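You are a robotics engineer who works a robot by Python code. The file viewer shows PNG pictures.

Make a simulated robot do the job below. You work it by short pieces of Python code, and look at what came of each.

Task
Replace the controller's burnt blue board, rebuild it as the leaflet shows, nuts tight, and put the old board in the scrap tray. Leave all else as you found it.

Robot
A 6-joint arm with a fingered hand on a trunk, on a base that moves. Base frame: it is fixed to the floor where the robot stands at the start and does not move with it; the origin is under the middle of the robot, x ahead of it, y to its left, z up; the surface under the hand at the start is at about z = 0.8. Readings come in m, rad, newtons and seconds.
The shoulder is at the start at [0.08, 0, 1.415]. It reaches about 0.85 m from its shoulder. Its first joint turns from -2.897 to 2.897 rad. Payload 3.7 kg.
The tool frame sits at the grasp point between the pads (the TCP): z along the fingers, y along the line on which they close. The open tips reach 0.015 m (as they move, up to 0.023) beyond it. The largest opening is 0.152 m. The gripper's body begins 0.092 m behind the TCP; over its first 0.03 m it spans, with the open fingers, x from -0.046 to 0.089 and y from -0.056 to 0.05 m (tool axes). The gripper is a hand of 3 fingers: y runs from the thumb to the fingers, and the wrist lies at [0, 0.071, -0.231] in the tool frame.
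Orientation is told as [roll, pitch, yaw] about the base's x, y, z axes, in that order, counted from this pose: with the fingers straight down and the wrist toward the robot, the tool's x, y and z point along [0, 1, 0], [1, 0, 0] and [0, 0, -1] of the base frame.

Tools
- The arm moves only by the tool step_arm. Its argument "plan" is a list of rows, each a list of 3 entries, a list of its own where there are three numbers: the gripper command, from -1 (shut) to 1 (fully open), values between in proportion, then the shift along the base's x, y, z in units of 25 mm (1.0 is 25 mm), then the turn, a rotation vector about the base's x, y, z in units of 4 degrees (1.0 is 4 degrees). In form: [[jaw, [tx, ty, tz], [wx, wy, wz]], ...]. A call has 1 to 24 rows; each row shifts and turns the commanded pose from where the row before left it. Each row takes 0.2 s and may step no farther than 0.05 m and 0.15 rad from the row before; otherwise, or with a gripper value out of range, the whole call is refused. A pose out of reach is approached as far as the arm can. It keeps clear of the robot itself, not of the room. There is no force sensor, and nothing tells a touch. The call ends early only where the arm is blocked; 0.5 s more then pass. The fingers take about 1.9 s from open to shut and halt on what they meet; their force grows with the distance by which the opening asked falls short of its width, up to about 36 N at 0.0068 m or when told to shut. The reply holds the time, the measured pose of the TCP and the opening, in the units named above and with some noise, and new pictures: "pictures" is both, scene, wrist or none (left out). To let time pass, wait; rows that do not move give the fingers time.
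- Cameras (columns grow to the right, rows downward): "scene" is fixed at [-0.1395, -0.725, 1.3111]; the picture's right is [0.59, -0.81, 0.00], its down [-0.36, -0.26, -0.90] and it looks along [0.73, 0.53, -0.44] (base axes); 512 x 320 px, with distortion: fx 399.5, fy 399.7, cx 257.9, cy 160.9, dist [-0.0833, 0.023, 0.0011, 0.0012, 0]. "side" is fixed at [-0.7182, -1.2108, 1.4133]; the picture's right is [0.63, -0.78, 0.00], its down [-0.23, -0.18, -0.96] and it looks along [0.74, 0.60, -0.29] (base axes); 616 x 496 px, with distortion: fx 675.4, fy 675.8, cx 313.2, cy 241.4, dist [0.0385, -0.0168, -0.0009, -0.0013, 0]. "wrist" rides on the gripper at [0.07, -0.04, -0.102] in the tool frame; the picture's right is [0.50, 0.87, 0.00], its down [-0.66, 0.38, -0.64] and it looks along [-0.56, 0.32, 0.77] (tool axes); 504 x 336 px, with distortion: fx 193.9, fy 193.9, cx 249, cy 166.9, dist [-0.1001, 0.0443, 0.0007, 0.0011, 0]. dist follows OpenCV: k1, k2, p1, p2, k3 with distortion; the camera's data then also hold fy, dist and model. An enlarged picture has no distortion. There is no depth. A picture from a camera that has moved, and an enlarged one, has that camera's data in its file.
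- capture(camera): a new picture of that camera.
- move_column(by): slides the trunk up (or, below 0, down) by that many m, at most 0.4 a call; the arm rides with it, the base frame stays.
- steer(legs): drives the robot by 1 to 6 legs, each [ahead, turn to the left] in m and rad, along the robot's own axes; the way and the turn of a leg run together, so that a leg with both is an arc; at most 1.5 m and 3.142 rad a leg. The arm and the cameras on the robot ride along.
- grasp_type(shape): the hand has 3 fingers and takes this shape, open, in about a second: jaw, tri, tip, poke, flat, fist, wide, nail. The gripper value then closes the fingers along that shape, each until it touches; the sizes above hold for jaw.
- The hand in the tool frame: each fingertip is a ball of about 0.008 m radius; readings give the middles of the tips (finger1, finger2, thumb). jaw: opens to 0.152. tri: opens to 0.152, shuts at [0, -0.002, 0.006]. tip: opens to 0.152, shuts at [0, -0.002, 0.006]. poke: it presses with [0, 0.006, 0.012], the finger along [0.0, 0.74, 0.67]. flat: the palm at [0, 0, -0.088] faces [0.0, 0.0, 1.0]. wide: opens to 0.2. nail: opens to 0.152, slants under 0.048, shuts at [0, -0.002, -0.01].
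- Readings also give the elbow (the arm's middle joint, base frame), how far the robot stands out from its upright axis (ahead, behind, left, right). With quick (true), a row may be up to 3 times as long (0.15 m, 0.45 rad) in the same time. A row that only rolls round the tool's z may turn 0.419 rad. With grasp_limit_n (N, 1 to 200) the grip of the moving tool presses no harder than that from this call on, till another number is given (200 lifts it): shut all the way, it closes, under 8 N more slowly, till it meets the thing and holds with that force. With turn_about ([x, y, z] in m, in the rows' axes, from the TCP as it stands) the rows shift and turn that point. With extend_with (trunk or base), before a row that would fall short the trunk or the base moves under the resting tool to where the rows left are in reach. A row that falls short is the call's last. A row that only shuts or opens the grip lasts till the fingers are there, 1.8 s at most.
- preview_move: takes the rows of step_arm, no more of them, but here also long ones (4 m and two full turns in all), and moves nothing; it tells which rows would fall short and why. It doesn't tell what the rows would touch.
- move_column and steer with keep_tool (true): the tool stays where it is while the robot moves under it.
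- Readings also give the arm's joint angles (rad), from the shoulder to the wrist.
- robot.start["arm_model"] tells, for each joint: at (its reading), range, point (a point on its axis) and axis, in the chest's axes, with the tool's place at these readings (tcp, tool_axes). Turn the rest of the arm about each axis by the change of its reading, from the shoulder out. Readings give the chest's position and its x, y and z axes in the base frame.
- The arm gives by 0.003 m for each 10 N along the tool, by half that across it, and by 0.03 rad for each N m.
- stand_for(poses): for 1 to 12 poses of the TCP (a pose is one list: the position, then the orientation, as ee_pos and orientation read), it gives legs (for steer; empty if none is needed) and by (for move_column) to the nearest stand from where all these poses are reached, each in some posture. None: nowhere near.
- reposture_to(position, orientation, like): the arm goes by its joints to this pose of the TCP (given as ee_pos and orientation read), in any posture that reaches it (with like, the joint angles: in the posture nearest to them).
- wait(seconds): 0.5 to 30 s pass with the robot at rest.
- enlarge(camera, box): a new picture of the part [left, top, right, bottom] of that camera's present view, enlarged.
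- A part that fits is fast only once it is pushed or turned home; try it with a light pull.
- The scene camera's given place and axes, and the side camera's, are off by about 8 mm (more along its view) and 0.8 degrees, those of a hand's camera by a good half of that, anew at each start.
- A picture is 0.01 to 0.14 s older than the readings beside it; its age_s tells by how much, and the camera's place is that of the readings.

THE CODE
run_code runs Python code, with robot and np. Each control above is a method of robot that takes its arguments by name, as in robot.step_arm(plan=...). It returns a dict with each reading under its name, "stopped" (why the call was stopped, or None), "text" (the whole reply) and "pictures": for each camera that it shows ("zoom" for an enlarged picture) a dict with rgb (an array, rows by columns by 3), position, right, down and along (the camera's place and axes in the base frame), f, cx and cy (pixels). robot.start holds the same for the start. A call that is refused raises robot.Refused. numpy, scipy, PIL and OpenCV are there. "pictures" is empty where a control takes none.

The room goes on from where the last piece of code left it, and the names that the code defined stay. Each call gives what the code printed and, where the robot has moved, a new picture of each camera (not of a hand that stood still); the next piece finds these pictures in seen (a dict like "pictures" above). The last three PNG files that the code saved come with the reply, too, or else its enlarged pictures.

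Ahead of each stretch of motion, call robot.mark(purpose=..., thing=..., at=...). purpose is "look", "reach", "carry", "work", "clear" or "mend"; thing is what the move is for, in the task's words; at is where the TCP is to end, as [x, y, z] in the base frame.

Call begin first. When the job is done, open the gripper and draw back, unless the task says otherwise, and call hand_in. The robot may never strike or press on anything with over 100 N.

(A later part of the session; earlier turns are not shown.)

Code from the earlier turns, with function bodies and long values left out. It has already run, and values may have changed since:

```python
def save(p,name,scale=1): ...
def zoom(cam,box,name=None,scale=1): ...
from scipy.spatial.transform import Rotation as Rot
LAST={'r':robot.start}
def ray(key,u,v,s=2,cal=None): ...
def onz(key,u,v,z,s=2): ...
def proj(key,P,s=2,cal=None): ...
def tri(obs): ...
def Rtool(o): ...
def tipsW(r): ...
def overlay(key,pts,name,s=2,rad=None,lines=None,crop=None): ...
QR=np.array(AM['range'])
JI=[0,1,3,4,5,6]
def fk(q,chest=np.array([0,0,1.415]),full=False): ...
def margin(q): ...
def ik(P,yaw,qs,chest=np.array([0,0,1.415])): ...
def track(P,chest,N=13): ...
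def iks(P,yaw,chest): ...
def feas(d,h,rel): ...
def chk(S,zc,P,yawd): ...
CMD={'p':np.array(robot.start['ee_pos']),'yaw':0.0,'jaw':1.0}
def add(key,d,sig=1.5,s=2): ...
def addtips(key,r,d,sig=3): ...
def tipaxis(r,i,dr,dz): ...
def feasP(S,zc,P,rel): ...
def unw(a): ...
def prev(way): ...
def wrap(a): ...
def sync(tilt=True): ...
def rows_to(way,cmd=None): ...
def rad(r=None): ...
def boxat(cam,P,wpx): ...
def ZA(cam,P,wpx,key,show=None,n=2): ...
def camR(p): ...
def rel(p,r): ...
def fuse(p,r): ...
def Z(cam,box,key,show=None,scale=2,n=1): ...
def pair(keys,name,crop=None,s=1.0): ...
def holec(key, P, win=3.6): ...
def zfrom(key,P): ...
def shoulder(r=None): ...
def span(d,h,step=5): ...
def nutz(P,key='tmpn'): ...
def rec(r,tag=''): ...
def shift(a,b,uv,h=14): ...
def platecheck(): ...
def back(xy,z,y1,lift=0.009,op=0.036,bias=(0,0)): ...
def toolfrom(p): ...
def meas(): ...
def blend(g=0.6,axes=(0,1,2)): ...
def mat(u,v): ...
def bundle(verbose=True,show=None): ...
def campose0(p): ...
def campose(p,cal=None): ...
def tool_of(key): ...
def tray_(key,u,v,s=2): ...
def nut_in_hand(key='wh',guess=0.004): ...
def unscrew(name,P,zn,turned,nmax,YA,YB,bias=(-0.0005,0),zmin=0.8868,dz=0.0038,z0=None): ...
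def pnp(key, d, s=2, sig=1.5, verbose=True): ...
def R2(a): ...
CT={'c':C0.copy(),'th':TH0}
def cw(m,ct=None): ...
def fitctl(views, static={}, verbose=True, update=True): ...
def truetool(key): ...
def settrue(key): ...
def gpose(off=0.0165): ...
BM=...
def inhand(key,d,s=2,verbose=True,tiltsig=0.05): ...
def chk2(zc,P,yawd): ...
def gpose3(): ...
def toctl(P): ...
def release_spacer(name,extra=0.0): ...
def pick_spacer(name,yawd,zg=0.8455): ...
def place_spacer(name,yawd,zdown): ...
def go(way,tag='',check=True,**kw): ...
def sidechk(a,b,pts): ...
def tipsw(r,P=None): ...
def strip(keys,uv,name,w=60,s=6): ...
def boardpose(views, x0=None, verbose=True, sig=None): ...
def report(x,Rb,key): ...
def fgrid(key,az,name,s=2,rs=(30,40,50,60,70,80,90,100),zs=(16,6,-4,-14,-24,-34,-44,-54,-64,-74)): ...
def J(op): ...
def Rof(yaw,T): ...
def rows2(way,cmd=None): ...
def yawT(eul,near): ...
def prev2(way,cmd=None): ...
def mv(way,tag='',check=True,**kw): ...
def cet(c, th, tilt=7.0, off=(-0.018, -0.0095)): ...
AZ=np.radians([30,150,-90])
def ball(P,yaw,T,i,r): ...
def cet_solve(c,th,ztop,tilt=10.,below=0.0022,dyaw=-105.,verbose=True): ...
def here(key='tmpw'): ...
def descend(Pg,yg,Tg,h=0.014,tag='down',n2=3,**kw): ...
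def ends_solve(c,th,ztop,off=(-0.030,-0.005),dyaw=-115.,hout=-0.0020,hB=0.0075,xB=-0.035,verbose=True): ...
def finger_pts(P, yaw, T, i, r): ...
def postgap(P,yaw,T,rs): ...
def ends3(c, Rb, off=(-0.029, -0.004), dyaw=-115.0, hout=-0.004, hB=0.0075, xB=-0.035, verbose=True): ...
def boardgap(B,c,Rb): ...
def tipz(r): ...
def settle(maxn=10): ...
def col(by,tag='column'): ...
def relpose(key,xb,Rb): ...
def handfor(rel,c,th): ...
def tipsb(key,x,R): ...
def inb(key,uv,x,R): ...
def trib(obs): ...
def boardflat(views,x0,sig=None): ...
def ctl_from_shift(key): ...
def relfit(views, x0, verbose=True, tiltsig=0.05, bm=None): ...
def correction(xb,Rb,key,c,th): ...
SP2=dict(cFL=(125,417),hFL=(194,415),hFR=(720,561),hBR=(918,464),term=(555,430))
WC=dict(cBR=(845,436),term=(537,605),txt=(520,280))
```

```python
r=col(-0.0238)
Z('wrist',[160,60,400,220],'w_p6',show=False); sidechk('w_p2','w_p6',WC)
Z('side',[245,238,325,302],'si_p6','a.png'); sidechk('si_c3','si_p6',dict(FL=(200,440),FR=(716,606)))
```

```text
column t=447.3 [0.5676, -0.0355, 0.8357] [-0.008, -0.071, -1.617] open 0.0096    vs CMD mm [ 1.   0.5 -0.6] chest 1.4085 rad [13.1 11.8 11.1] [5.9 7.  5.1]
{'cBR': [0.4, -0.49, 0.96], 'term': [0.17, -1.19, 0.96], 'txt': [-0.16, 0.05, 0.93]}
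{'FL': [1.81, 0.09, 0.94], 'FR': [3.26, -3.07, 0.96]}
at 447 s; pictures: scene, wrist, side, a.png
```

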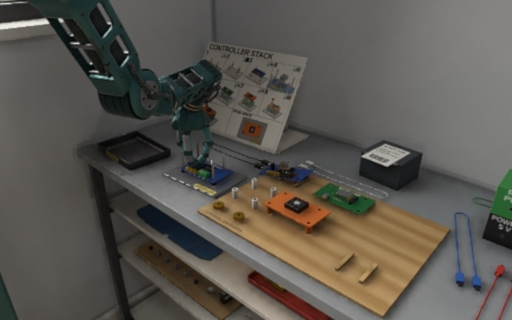

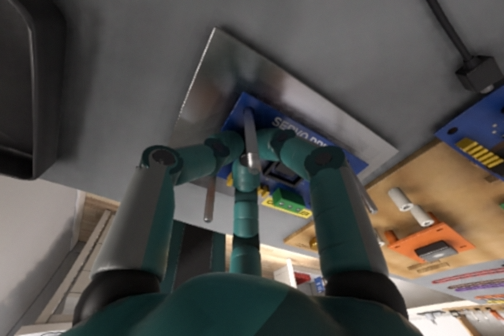

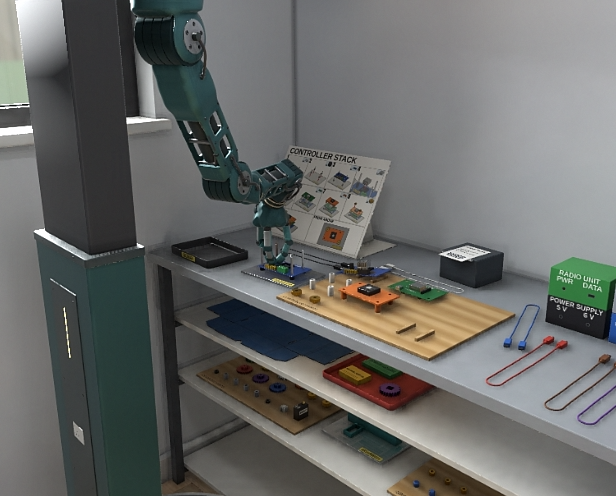

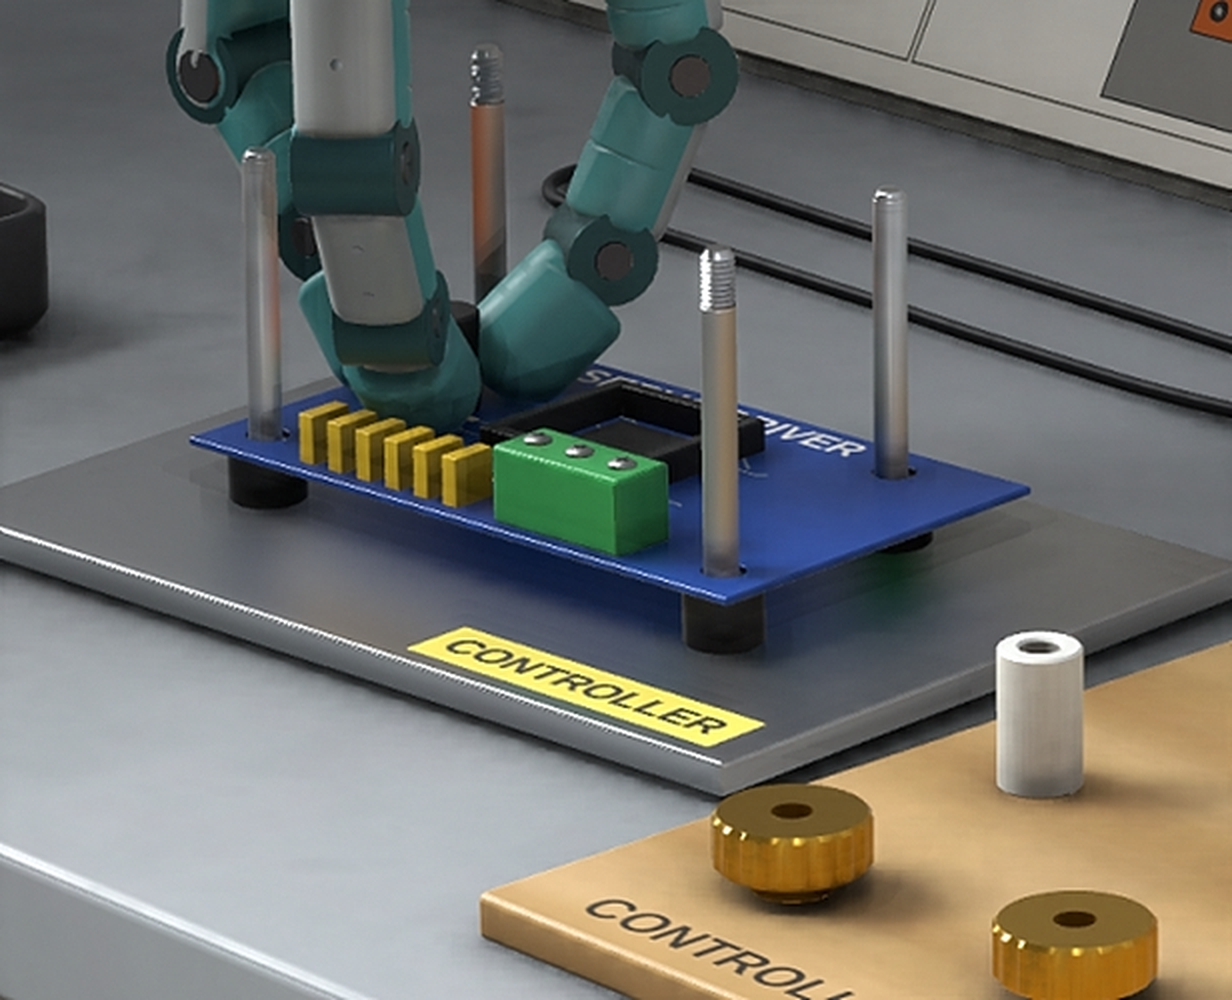

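```python
robot.mark(purpose='clear',thing='new blue board',at=[0.567,-0.036,0.905])
r=mv([dict(jaw=J(0.023),n=1),dict(dp=[0,0,0.02],n=2),dict(z=0.908,T=[0,0],jaw=J(0.036),n=3)],'let go')
Z('side',[245,238,325,302],'si_p7',show=False); sidechk('si_c3','si_p7',dict(FL=(200,440),FR=(716,606)))
ZA('side',np.array([0.68,-0.25,0.825]),80,'si_g3','a.png')
ZA('scene',np.array([0.68,-0.25,0.825]),70,'sc_g3','c.png')
Z('wrist',[370,20,504,170],'w_g3b','b.png')
S=shoulder()
for zc in (1.36,1.38,1.40,1.42,1.44,1.46):
    print(zc,[chk(S,zc,np.array(P),yd) for P,yd in [([0.693,-0.24,0.838],-40),([0.693,-0.24,0.87],-40),([0.64,-0.16,0.91],-52),([0.57,-0.077,0.91],-63.3),([0.57,-0.077,0.838],-63.3)]])
```

```text
let go t=449.7 [0.5674, -0.0342, 0.9076] [0.003, 0.001, -1.616] open 0.0354    vs CMD mm [ 0.8  1.8 -0.4] yaw 0.002 T [ 0.001 -0.003] rad [26.4 26.8 25.6] [5.8 5.7 6.2]
{'FL': [1.34, -0.03, 0.95], 'FR': [3.95, -0.03, 0.98]}
1.36 ['NO(rel-32 m0.20 e0.24)', 'NO(rel-32 m0.18 e0.24)', 'NO(rel-52 m-0.10 e0.87)', 'NO(rel-75 m-0.11 e1.44)', 'ok(rel-75 m0.09 e1.21)']
1.38 ['NO(rel-32 m0.20 e0.24)', 'NO(rel-32 m0.20 e0.24)', 'NO(rel-52 m-0.03 e0.77)', 'NO(rel-75 m-0.06 e1.39)', 'ok(rel-75 m0.15 e1.13)']
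1.4 ['NO(rel-32 m0.20 e0.24)', 'NO(rel-32 m0.20 e0.24)', 'ok(rel-52 m0.05 e0.65)', 'NO(rel-75 m-0.00 e1.33)', 'ok(rel-75 m0.22 e1.04)']
1.42 ['NO(rel-32 m0.20 e0.24)', 'NO(rel-32 m0.20 e0.24)', 'ok(rel-52 m0.17 e0.47)', 'ok(rel-75 m0.05 e1.26)', 'ok(rel-75 m0.29 e0.92)']
1.44 ['NO(rel-32 m0.20 e0.24)', 'NO(rel-32 m0.20 e0.24)', 'NO(rel-52 m0.20 e0.24)', 'ok(rel-75 m0.11 e1.18)', 'ok(rel-75 m0.37 e0.79)']
1.46 ['NO(rel-32 m0.20 e0.24)', 'NO(rel-32 m0.20 e0.24)', 'NO(rel-52 m0.20 e0.24)', 'ok(rel-75 m0.17 e1.09)', 'ok(rel-75 m0.48 e0.60)']
at 450 s; pictures: scene, wrist, side, a.png, c.png, b.png
```

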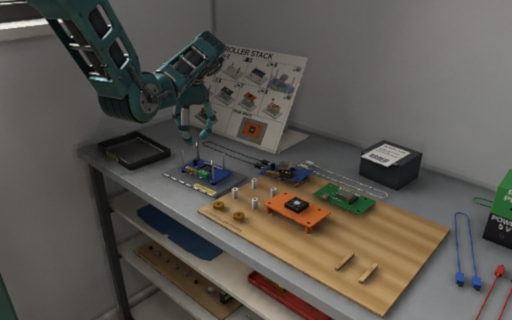

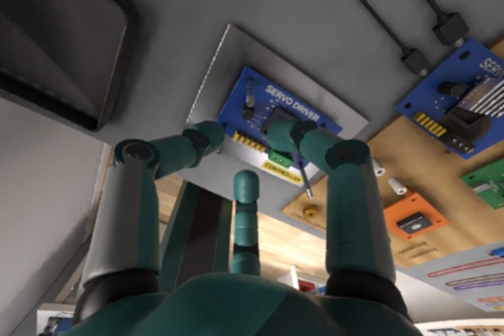

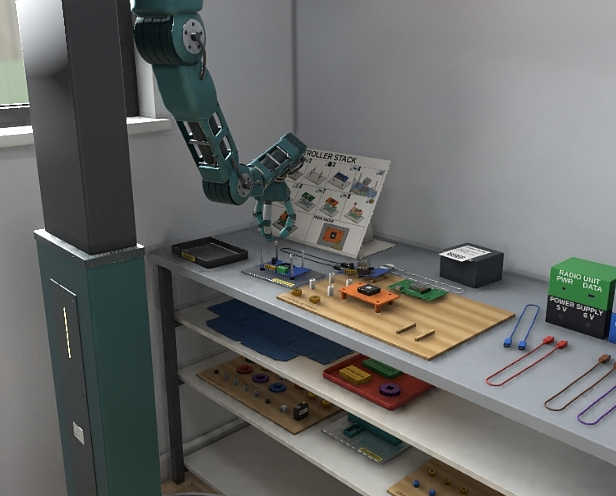

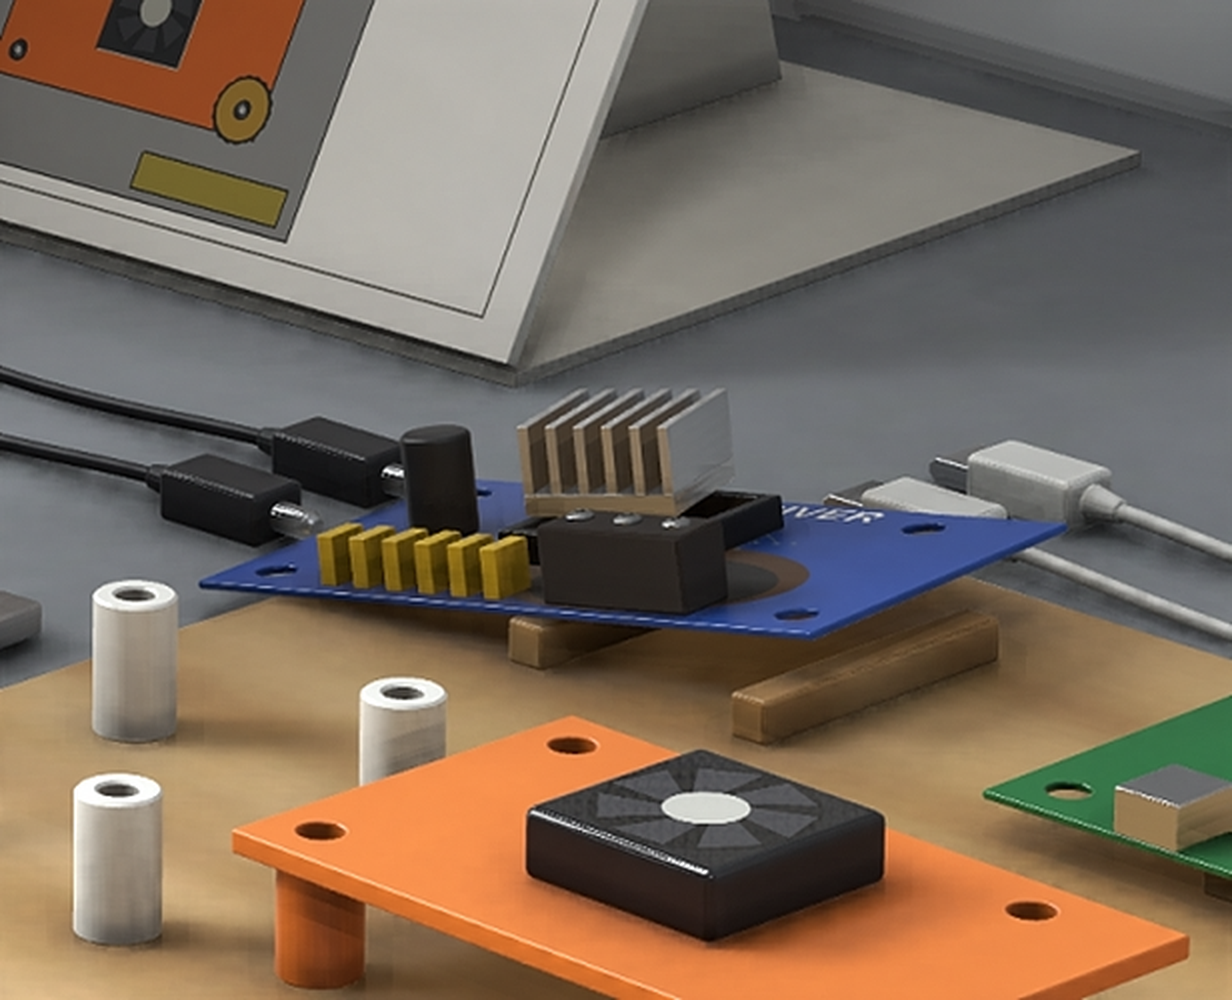

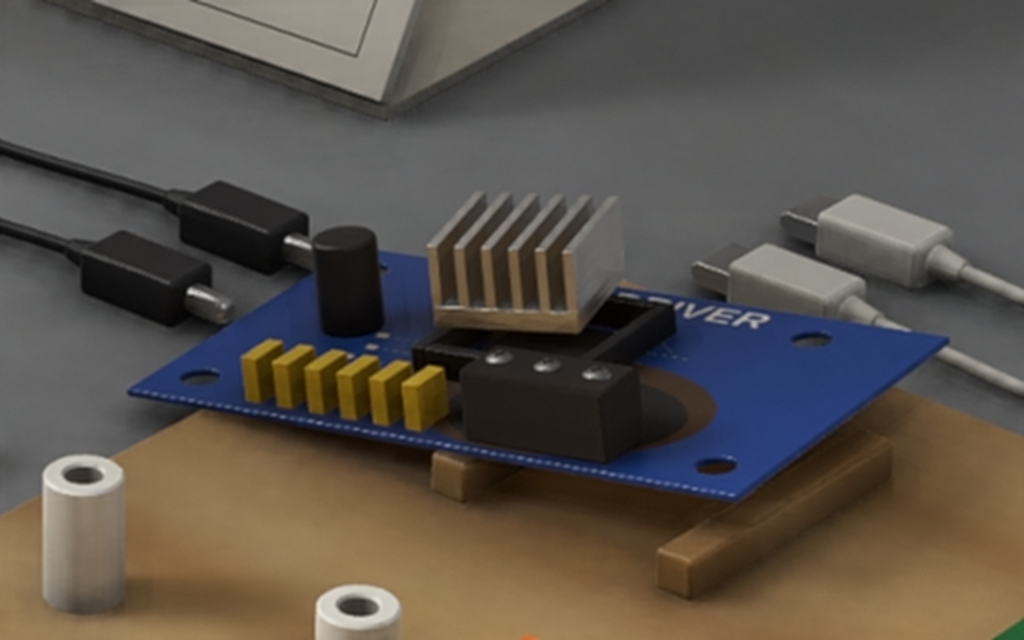

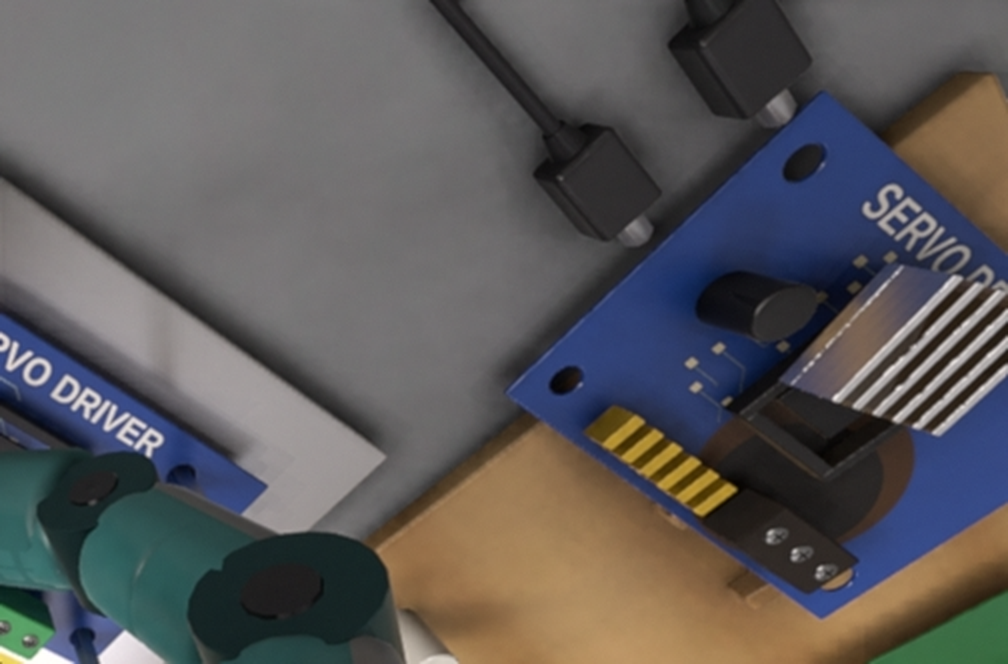

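```python
import inspect
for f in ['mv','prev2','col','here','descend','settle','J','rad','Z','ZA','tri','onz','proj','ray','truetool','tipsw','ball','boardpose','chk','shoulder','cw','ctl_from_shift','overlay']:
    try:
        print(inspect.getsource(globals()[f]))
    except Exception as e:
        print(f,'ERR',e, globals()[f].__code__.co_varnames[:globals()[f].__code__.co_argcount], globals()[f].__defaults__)
```

```text
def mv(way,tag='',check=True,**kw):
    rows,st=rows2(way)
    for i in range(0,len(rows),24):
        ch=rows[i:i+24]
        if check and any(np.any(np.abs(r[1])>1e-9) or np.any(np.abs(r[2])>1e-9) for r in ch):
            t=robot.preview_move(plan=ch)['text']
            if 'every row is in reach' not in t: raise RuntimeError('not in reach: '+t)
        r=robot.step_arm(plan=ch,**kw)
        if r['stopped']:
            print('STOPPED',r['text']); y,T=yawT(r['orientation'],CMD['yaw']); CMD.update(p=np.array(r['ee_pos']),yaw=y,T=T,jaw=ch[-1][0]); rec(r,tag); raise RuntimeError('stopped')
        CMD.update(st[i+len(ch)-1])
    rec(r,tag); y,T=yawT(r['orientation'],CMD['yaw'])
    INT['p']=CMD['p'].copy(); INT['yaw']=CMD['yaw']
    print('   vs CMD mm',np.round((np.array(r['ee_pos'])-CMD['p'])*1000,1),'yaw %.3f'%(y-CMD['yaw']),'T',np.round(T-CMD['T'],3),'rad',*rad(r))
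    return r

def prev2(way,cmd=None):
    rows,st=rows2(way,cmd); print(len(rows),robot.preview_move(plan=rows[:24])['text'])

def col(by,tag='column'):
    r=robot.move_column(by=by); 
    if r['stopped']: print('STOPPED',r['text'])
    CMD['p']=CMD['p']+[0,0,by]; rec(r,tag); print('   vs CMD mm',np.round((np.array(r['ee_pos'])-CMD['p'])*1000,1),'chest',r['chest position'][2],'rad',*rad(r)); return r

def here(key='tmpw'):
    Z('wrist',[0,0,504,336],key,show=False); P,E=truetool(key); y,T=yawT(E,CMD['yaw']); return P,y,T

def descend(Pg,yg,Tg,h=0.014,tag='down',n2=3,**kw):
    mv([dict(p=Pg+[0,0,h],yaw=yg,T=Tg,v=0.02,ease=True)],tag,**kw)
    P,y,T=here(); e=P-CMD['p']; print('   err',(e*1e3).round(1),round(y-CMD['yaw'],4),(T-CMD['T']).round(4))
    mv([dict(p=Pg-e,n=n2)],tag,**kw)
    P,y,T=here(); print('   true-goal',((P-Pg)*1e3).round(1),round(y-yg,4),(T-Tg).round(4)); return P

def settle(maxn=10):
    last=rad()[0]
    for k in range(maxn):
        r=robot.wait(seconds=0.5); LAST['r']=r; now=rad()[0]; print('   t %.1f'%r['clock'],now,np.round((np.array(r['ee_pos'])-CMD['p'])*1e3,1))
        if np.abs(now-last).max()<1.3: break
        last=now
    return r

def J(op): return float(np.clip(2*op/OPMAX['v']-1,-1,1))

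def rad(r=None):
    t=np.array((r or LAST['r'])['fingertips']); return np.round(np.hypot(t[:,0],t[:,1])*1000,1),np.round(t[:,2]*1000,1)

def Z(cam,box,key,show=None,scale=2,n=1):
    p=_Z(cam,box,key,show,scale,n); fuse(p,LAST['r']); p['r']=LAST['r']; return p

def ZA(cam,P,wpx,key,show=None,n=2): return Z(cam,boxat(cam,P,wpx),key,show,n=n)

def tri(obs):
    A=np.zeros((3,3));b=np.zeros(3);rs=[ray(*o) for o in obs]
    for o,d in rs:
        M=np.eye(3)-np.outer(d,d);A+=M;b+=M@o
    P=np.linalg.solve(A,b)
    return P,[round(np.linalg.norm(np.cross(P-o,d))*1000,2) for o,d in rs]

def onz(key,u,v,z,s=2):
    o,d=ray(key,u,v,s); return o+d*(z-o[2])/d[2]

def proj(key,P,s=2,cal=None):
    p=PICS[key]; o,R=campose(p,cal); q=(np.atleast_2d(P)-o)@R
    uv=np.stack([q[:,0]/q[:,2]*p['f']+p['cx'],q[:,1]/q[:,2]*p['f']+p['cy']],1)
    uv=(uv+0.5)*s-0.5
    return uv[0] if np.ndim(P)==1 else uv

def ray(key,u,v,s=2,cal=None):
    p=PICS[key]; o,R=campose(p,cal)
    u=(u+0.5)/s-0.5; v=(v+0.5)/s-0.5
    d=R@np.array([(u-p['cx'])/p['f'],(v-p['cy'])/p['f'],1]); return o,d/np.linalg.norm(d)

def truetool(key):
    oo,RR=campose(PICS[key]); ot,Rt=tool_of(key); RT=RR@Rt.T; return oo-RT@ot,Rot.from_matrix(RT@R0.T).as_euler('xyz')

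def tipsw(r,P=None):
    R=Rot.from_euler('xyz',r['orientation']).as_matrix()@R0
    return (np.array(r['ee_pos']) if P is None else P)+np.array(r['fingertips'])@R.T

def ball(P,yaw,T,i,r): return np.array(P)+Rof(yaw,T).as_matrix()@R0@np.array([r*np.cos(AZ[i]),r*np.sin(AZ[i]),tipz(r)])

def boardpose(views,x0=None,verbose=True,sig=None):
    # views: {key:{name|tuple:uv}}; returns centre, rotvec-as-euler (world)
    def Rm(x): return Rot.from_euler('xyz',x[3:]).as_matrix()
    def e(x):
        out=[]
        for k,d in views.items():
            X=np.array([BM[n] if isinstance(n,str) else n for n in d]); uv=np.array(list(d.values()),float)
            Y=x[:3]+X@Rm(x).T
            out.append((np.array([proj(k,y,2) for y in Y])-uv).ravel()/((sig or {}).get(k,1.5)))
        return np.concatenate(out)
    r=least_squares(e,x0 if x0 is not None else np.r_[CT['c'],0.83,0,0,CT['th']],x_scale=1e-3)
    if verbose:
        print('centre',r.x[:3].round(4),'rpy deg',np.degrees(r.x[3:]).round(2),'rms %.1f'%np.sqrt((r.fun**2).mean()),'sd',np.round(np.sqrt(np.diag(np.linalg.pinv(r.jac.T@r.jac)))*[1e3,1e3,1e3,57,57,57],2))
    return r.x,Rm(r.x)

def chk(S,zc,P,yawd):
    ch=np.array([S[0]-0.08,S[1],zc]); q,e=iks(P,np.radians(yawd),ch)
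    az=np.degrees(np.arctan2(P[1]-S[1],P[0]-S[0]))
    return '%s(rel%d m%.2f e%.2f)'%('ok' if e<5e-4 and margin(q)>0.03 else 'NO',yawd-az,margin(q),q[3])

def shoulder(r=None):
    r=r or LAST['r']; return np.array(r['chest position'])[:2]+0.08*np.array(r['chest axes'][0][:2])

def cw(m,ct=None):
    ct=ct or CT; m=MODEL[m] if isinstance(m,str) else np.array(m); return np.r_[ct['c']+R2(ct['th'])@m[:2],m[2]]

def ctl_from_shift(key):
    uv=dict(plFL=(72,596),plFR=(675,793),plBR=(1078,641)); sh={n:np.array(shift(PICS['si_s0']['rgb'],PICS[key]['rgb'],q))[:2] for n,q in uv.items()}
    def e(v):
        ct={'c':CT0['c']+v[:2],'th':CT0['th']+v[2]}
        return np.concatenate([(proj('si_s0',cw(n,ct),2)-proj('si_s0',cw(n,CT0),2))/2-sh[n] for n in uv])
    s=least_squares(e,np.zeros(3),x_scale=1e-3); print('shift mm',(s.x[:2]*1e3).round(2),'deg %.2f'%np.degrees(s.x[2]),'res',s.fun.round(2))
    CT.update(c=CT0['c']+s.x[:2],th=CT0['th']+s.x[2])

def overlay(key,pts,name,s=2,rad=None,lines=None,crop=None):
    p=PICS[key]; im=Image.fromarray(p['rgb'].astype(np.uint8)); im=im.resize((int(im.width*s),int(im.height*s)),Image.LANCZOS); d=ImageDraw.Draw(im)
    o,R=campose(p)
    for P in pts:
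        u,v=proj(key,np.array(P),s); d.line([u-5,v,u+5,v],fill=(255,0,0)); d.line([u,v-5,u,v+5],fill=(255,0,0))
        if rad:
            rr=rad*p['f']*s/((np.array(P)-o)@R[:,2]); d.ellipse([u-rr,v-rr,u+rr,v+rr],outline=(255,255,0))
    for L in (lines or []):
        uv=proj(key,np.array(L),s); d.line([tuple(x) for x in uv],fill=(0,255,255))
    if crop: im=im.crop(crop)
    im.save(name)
at 450 s; pictures: none, as the robot has not moved
```

```python
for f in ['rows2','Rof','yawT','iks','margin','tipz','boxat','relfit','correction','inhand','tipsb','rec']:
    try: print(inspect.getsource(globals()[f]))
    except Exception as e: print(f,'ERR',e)
print(BM); print(CMD); print(AZ); print(LAST['r']['text'])
Z('scene',[0,0,512,320],'sc_all',show=True)
ZA('scene',np.array([0.69,-0.245,0.83]),60,'sc_h1',show=True)
ZA('side',np.array([0.69,-0.245,0.83]),70,'si_h1',show=True)
```

```text
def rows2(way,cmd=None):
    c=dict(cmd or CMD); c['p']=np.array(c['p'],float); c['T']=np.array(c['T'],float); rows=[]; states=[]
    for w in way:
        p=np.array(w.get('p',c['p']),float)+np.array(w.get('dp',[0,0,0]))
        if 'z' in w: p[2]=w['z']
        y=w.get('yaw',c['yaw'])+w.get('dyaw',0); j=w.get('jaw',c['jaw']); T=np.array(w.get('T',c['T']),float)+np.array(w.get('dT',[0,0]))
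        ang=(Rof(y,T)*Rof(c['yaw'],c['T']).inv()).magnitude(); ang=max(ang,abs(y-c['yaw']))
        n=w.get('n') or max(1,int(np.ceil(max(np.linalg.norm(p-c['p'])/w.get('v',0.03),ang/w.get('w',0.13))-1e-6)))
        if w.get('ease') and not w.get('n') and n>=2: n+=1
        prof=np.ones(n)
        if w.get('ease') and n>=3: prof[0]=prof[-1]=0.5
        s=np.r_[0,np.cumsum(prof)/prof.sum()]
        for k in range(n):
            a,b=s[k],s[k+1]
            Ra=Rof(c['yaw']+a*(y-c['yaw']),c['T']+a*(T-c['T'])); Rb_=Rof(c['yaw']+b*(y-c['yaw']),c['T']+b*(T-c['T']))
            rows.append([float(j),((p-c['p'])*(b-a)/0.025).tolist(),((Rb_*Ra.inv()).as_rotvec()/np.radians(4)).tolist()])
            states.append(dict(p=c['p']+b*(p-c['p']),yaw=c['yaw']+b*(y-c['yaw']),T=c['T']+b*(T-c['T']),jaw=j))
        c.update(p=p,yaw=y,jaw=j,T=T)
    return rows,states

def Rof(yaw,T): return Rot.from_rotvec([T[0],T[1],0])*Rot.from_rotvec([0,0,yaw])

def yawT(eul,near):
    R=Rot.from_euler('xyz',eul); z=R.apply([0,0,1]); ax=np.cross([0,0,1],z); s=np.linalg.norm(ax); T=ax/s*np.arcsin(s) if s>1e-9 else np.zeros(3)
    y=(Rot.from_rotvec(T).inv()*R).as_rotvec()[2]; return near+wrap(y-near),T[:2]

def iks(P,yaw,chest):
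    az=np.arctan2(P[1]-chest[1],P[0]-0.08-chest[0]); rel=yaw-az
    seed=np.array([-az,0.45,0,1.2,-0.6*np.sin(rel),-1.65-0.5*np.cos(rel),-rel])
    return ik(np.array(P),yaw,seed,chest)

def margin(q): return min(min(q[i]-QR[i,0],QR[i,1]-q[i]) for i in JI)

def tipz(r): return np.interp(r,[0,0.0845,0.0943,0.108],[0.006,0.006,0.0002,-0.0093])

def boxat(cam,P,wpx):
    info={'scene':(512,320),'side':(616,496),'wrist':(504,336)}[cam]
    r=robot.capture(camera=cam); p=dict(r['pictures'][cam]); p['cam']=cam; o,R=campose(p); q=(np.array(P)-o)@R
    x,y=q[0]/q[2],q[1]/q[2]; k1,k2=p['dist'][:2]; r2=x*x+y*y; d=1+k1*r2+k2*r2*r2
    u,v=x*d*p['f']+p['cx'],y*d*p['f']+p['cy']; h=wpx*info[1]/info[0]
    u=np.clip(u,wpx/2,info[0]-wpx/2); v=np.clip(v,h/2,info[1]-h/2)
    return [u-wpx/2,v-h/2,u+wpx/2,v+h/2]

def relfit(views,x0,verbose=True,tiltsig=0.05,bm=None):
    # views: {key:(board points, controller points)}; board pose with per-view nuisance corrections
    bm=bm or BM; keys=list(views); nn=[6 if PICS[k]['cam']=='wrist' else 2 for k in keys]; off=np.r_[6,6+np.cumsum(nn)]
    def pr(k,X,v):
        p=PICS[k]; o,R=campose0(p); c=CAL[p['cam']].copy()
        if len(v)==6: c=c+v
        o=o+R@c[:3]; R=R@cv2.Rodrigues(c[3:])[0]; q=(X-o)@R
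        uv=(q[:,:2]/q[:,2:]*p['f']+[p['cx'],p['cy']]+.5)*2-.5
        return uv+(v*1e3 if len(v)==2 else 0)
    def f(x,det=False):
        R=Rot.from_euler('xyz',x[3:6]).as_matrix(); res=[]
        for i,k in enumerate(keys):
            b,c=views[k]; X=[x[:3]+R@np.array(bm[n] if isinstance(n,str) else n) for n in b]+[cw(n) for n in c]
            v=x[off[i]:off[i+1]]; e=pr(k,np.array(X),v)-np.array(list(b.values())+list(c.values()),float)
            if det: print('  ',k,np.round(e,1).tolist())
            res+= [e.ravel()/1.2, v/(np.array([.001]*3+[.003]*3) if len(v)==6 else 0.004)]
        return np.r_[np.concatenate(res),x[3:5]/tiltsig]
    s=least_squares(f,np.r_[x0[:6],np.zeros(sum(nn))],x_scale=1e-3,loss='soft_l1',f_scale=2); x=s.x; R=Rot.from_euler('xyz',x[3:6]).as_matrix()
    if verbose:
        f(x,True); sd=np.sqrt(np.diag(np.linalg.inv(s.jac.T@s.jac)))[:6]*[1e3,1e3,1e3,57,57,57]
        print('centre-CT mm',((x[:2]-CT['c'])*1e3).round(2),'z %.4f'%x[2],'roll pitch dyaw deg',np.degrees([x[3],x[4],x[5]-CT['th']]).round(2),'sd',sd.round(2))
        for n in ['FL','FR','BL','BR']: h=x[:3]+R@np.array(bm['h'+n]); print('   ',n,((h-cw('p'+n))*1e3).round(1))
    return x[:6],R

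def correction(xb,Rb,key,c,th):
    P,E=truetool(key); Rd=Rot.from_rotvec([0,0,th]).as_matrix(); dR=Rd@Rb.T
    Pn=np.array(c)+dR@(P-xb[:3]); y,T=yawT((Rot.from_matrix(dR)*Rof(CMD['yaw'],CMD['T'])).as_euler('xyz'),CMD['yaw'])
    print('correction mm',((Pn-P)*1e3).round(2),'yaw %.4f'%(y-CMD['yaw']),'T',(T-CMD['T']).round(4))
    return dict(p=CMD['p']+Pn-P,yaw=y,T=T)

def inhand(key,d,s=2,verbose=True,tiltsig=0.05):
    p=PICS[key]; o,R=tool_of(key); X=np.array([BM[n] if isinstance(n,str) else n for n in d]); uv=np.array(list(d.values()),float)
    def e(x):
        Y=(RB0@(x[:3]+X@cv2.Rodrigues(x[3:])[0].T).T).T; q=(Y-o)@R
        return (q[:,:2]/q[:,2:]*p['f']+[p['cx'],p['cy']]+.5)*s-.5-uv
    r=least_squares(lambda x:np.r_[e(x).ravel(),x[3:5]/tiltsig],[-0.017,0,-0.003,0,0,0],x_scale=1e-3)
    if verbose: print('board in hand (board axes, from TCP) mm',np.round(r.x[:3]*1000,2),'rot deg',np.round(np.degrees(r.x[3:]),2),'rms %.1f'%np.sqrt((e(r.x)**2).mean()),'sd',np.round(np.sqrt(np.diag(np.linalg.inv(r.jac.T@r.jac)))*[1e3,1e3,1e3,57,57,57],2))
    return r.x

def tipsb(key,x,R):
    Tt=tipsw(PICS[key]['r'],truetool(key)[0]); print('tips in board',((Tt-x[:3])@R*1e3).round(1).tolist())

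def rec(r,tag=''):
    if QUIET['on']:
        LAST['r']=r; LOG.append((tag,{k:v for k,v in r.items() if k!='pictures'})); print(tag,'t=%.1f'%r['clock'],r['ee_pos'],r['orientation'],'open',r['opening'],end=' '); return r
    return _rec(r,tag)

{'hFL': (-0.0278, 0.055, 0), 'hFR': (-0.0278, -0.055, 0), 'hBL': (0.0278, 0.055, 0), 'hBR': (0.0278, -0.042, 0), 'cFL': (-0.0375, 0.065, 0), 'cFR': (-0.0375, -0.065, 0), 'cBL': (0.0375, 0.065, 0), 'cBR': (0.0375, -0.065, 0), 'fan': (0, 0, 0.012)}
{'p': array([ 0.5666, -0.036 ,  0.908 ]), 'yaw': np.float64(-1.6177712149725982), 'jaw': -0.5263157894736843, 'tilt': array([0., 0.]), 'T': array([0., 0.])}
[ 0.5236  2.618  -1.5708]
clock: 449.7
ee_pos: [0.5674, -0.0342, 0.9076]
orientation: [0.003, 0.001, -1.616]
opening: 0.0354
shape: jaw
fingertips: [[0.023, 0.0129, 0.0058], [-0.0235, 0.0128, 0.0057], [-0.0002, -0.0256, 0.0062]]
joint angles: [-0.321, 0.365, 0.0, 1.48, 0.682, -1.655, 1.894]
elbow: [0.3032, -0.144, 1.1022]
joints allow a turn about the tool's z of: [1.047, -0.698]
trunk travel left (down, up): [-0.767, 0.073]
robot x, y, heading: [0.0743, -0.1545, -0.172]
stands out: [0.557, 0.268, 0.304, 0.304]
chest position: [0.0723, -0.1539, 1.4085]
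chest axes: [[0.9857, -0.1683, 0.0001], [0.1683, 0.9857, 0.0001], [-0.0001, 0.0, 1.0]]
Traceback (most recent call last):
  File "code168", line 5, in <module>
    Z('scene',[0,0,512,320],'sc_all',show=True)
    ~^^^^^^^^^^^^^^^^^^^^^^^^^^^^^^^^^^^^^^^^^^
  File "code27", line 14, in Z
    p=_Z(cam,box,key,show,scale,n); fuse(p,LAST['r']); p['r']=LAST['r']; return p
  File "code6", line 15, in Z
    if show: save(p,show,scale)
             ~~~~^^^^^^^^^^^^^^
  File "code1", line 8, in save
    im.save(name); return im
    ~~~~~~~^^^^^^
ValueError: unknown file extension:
at 450 s; pictures: 1147_zoom.png
```

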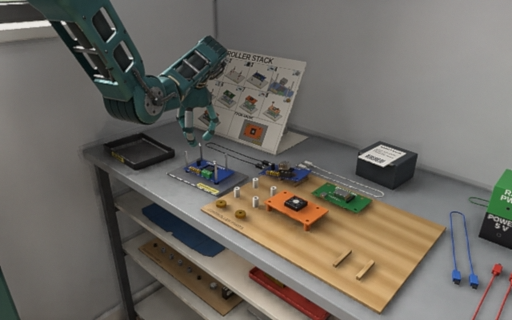

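```python
ZA('scene',np.array([0.69,-0.245,0.83]),80,'sc_h1',show='a.png')
ZA('side',np.array([0.69,-0.245,0.83]),96,'si_h1',show='b.png')
Z('wrist',[0,0,504,336],'w_h1',show='c.png')
```

```text
at 450 s; pictures: a.png, b.png, c.png
```

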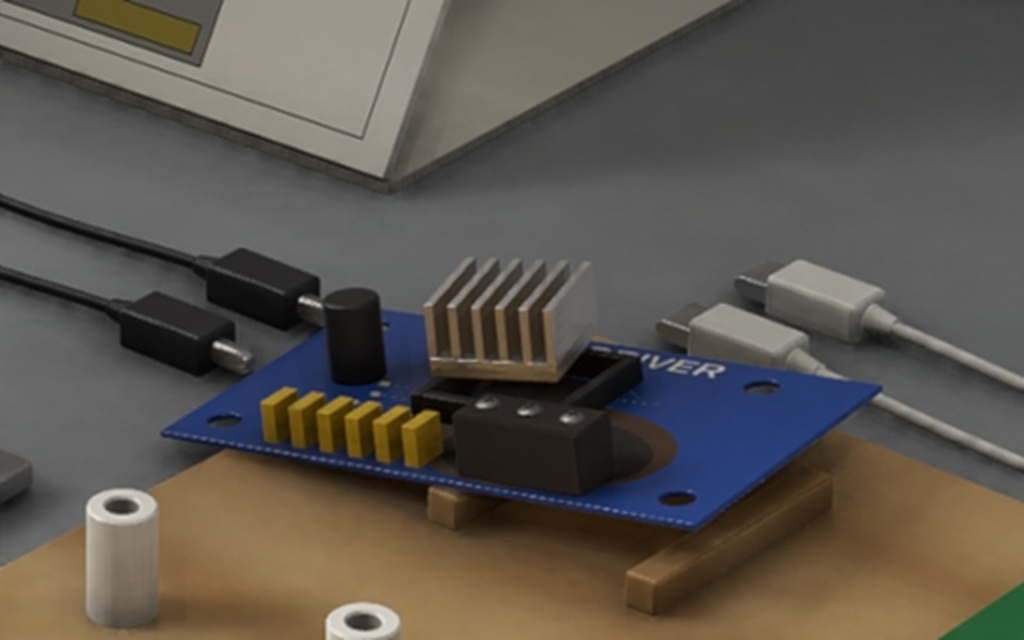

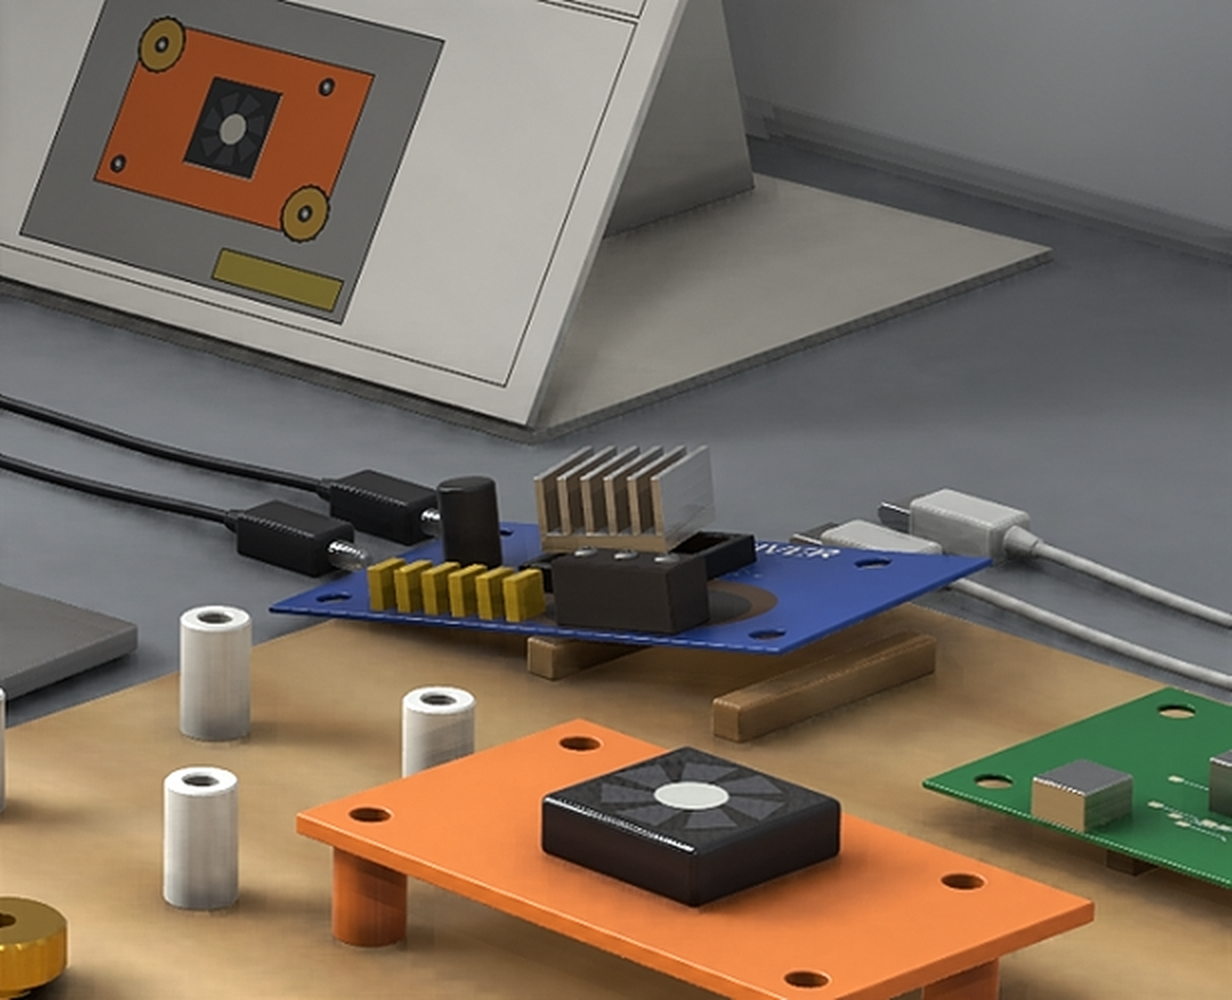

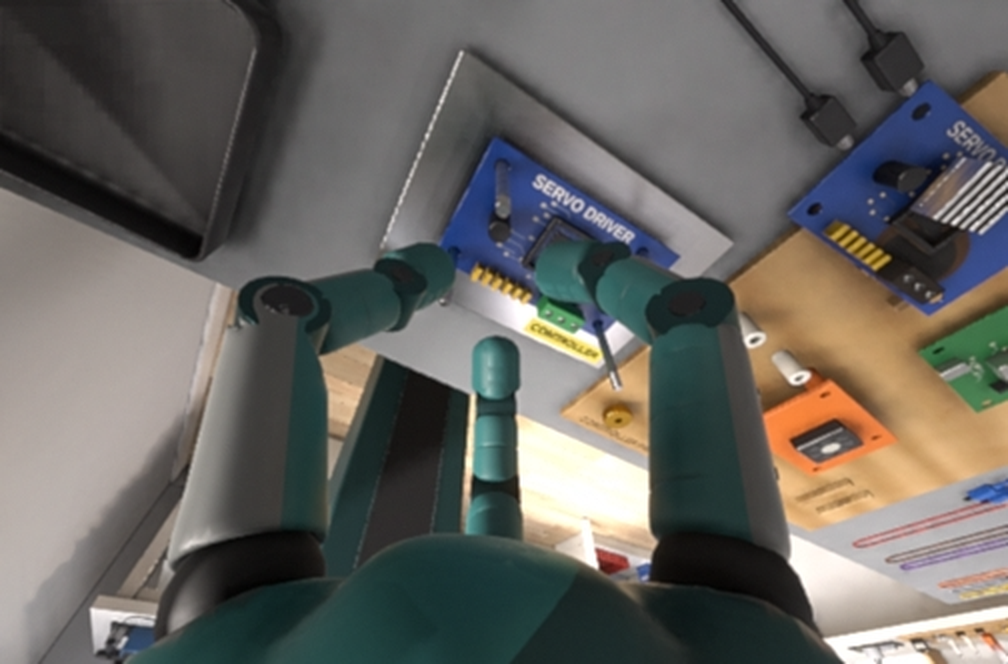

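```python
VB={'sc_h1':dict(cFL=(161,433),cFR=(696,525),cBR=(883,385),hFL=(224,420),hFR=(678,498),hBR=(762,388)),
'si_h1':dict(cFL=(270,608),cFR=(778,651),cBR=(992,560),hFL=(333,597),hFR=(768,634),hBR=(872,562)),
'w_g3b':dict(cFL=(506,392),cBL=(824,91),cFR=(821,617),hFL=(566,381),hBL=(804,162))}
xo,Ro=boardpose(VB,np.r_[0.68,-0.255,0.817,-0.14,0,0.1])
h=0.014
VH={'sc_h1':{(-h,h,0):(423,304),(-h,-h,0):(553,310),(h,-h,0):(593,261),(h,h,0):(466,258)},
'si_h1':{(-h,h,0):(533,477),(-h,-h,0):(659,479),(h,-h,0):(708,446),(h,h,0):(586,447)},
'w_g3b':{(-h,h,0):(833,401),(-h,-h,0):(939,434),(h,h,0):(953,277)}}
xh,Rh=boardpose(VH,np.r_[0.69,-0.245,0.837,-0.14,0.05,0.3])
for k in VH:
    print(k,[np.round(proj(k,xh[:3]+Rh@np.array(n))-np.array(uv),1).tolist() for n,uv in VH[k].items()])
print('hs in old board',((xh[:3]-xo[:3])@Ro*1e3).round(1),np.degrees(Rot.from_matrix(Ro.T@Rh).as_euler('xyz')).round(1))
ZA('scene',np.array([0.69,-0.245,0.83]),40,'sc_h2',show='a.png')
ZA('side',np.array([0.69,-0.245,0.83]),48,'si_h2',show='b.png')
Z('wrist',[420,50,504,130],'w_h2',show='c.png',n=2)
```

```text
centre [ 0.68   -0.2533  0.8162] rpy deg [-8.79  0.82 -1.19] rms 0.9 sd [0.13 0.13 0.11 0.1  0.15 0.11]
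centre [ 0.6933 -0.2423  0.8366] rpy deg [-8.04  3.48 12.99] rms 0.9 sd [0.14 0.14 0.12 0.45 0.41 0.35]
sc_h1 [[-0.1, 2.1], [-1.4, 1.4], [-1.1, 2.1], [-0.4, 0.4]]
si_h1 [[-0.2, 1.0], [-0.0, -1.0], [0.3, 0.7], [-2.5, -0.1]]
w_g3b [[0.1, 0.9], [2.5, 2.0], [2.8, -1.3]]
hs in old board [12.8  8.1 22.1] [ 0.3  0.5 14.4]
at 450 s; pictures: a.png, b.png, c.png
```

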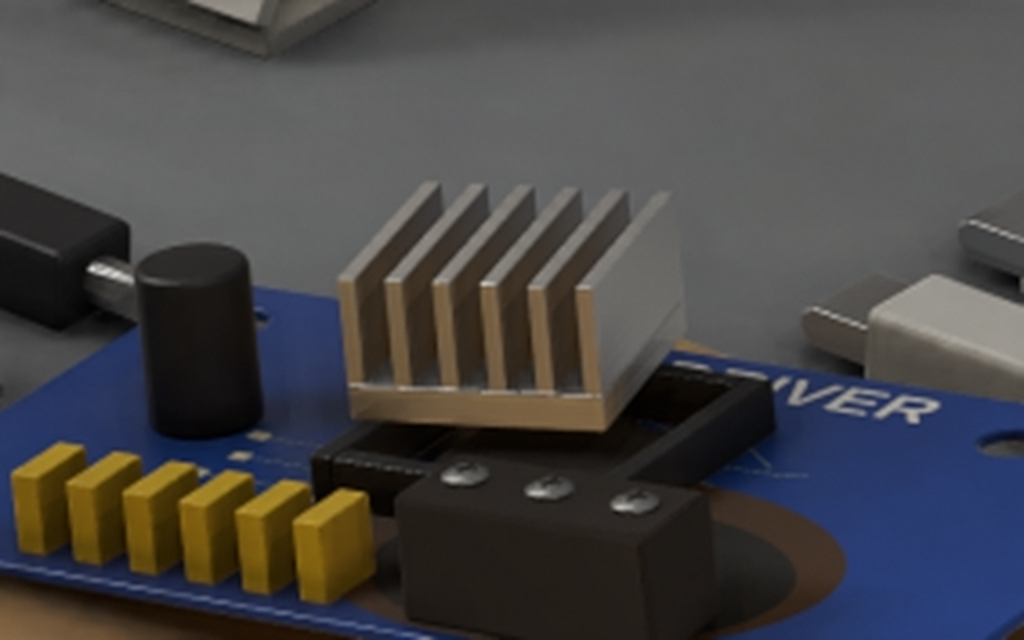

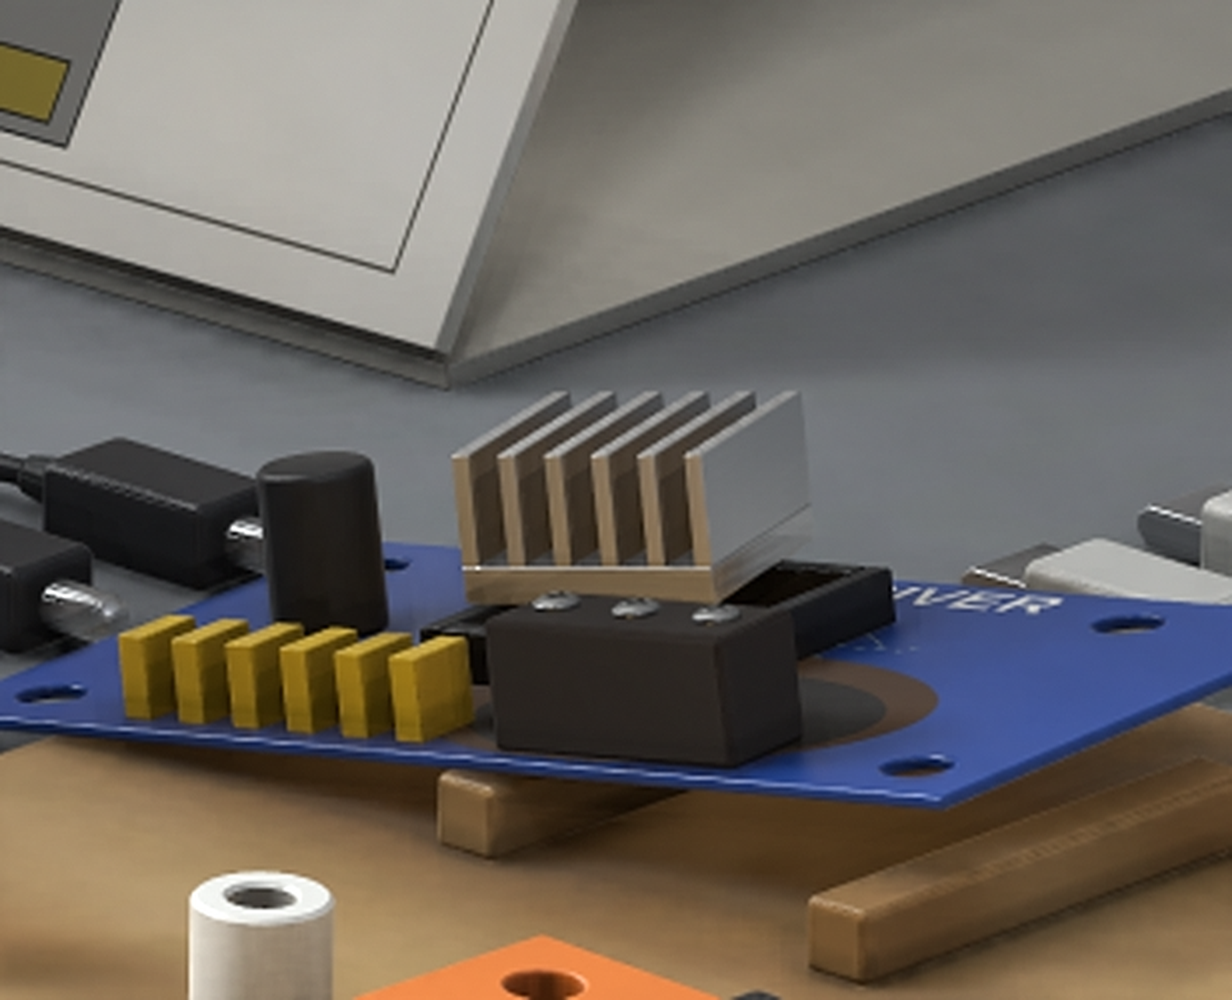

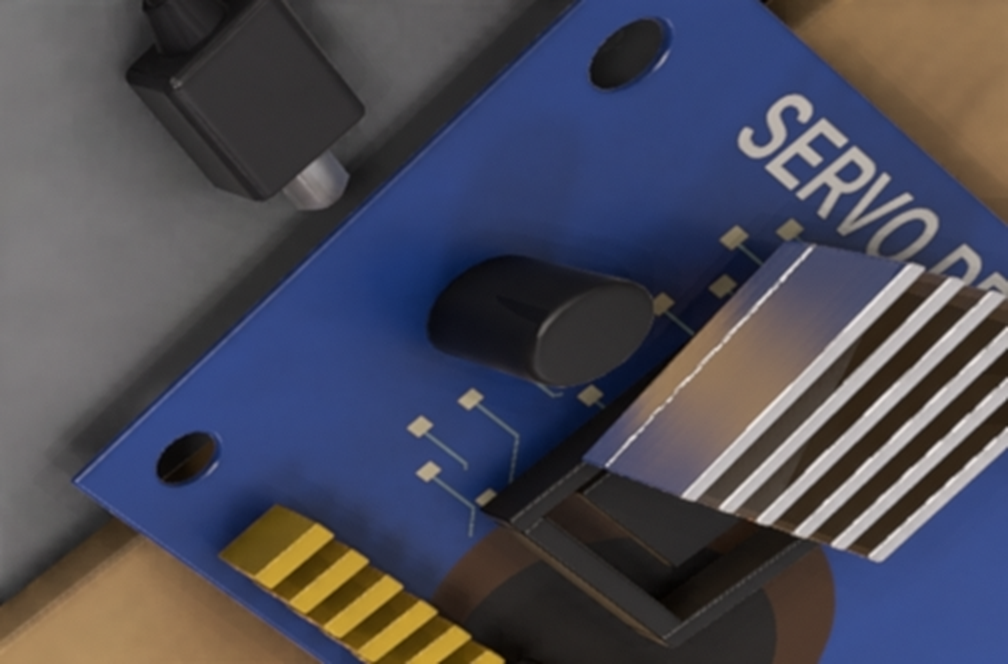

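```python
print(QR,JI)
yb,Tb=yawT(xh[3:],0); print(np.degrees(yb),Tb)
for zc in [1.15,1.2,1.25,1.28,1.31,1.34,1.37,1.41]:
    S=shoulder()
    print(zc,'pick',chk(S,zc,[0.693,-0.242,0.838],-47),chk(S,zc,[0.693,-0.242,0.87],-47),'stack',chk(S,zc,[0.566,-0.077,0.91],-63),chk(S,zc,[0.566,-0.077,0.838],-63))
```

```text
[[-2.8623  2.8623]
 [-1.1519  2.1642]
 [ 0.      0.    ]
 [ 0.0349  2.5656]
 [-2.8623  2.8623]
 [-2.0071  0.9599]
 [-3.002   3.002 ]] [0, 1, 3, 4, 5, 6]
13.231400023615828 [-0.1503  0.0273]
1.15 pick NO(rel-39 m-0.12 e0.24) NO(rel-39 m-0.24 e0.39) stack NO(rel-75 m-0.46 e1.73) NO(rel-75 m-0.38 e1.70)
1.2 pick NO(rel-39 m-0.03 e0.24) NO(rel-39 m-0.08 e0.24) stack NO(rel-75 m-0.41 e1.72) NO(rel-75 m-0.30 e1.64)
1.25 pick NO(rel-39 m0.06 e0.24) NO(rel-39 m0.00 e0.24) stack NO(rel-75 m-0.34 e1.67) NO(rel-75 m-0.20 e1.55)
1.28 pick NO(rel-39 m0.12 e0.24) NO(rel-39 m0.06 e0.24) stack NO(rel-75 m-0.29 e1.63) NO(rel-75 m-0.13 e1.48)
1.31 pick NO(rel-39 m0.18 e0.24) NO(rel-39 m0.12 e0.24) stack NO(rel-75 m-0.23 e1.57) NO(rel-75 m-0.06 e1.40)
1.34 pick NO(rel-39 m0.20 e0.24) NO(rel-39 m0.17 e0.24) stack NO(rel-75 m-0.16 e1.51) NO(rel-75 m0.02 e1.31)
1.37 pick NO(rel-39 m0.20 e0.24) NO(rel-39 m0.20 e0.24) stack NO(rel-75 m-0.09 e1.44) ok(rel-75 m0.11 e1.20)
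1.41 pick NO(rel-39 m0.20 e0.24) NO(rel-39 m0.20 e0.24) stack NO(rel-75 m0.01 e1.31) ok(rel-75 m0.24 e1.01)
at 450 s; pictures: none, as the robot has not moved
```

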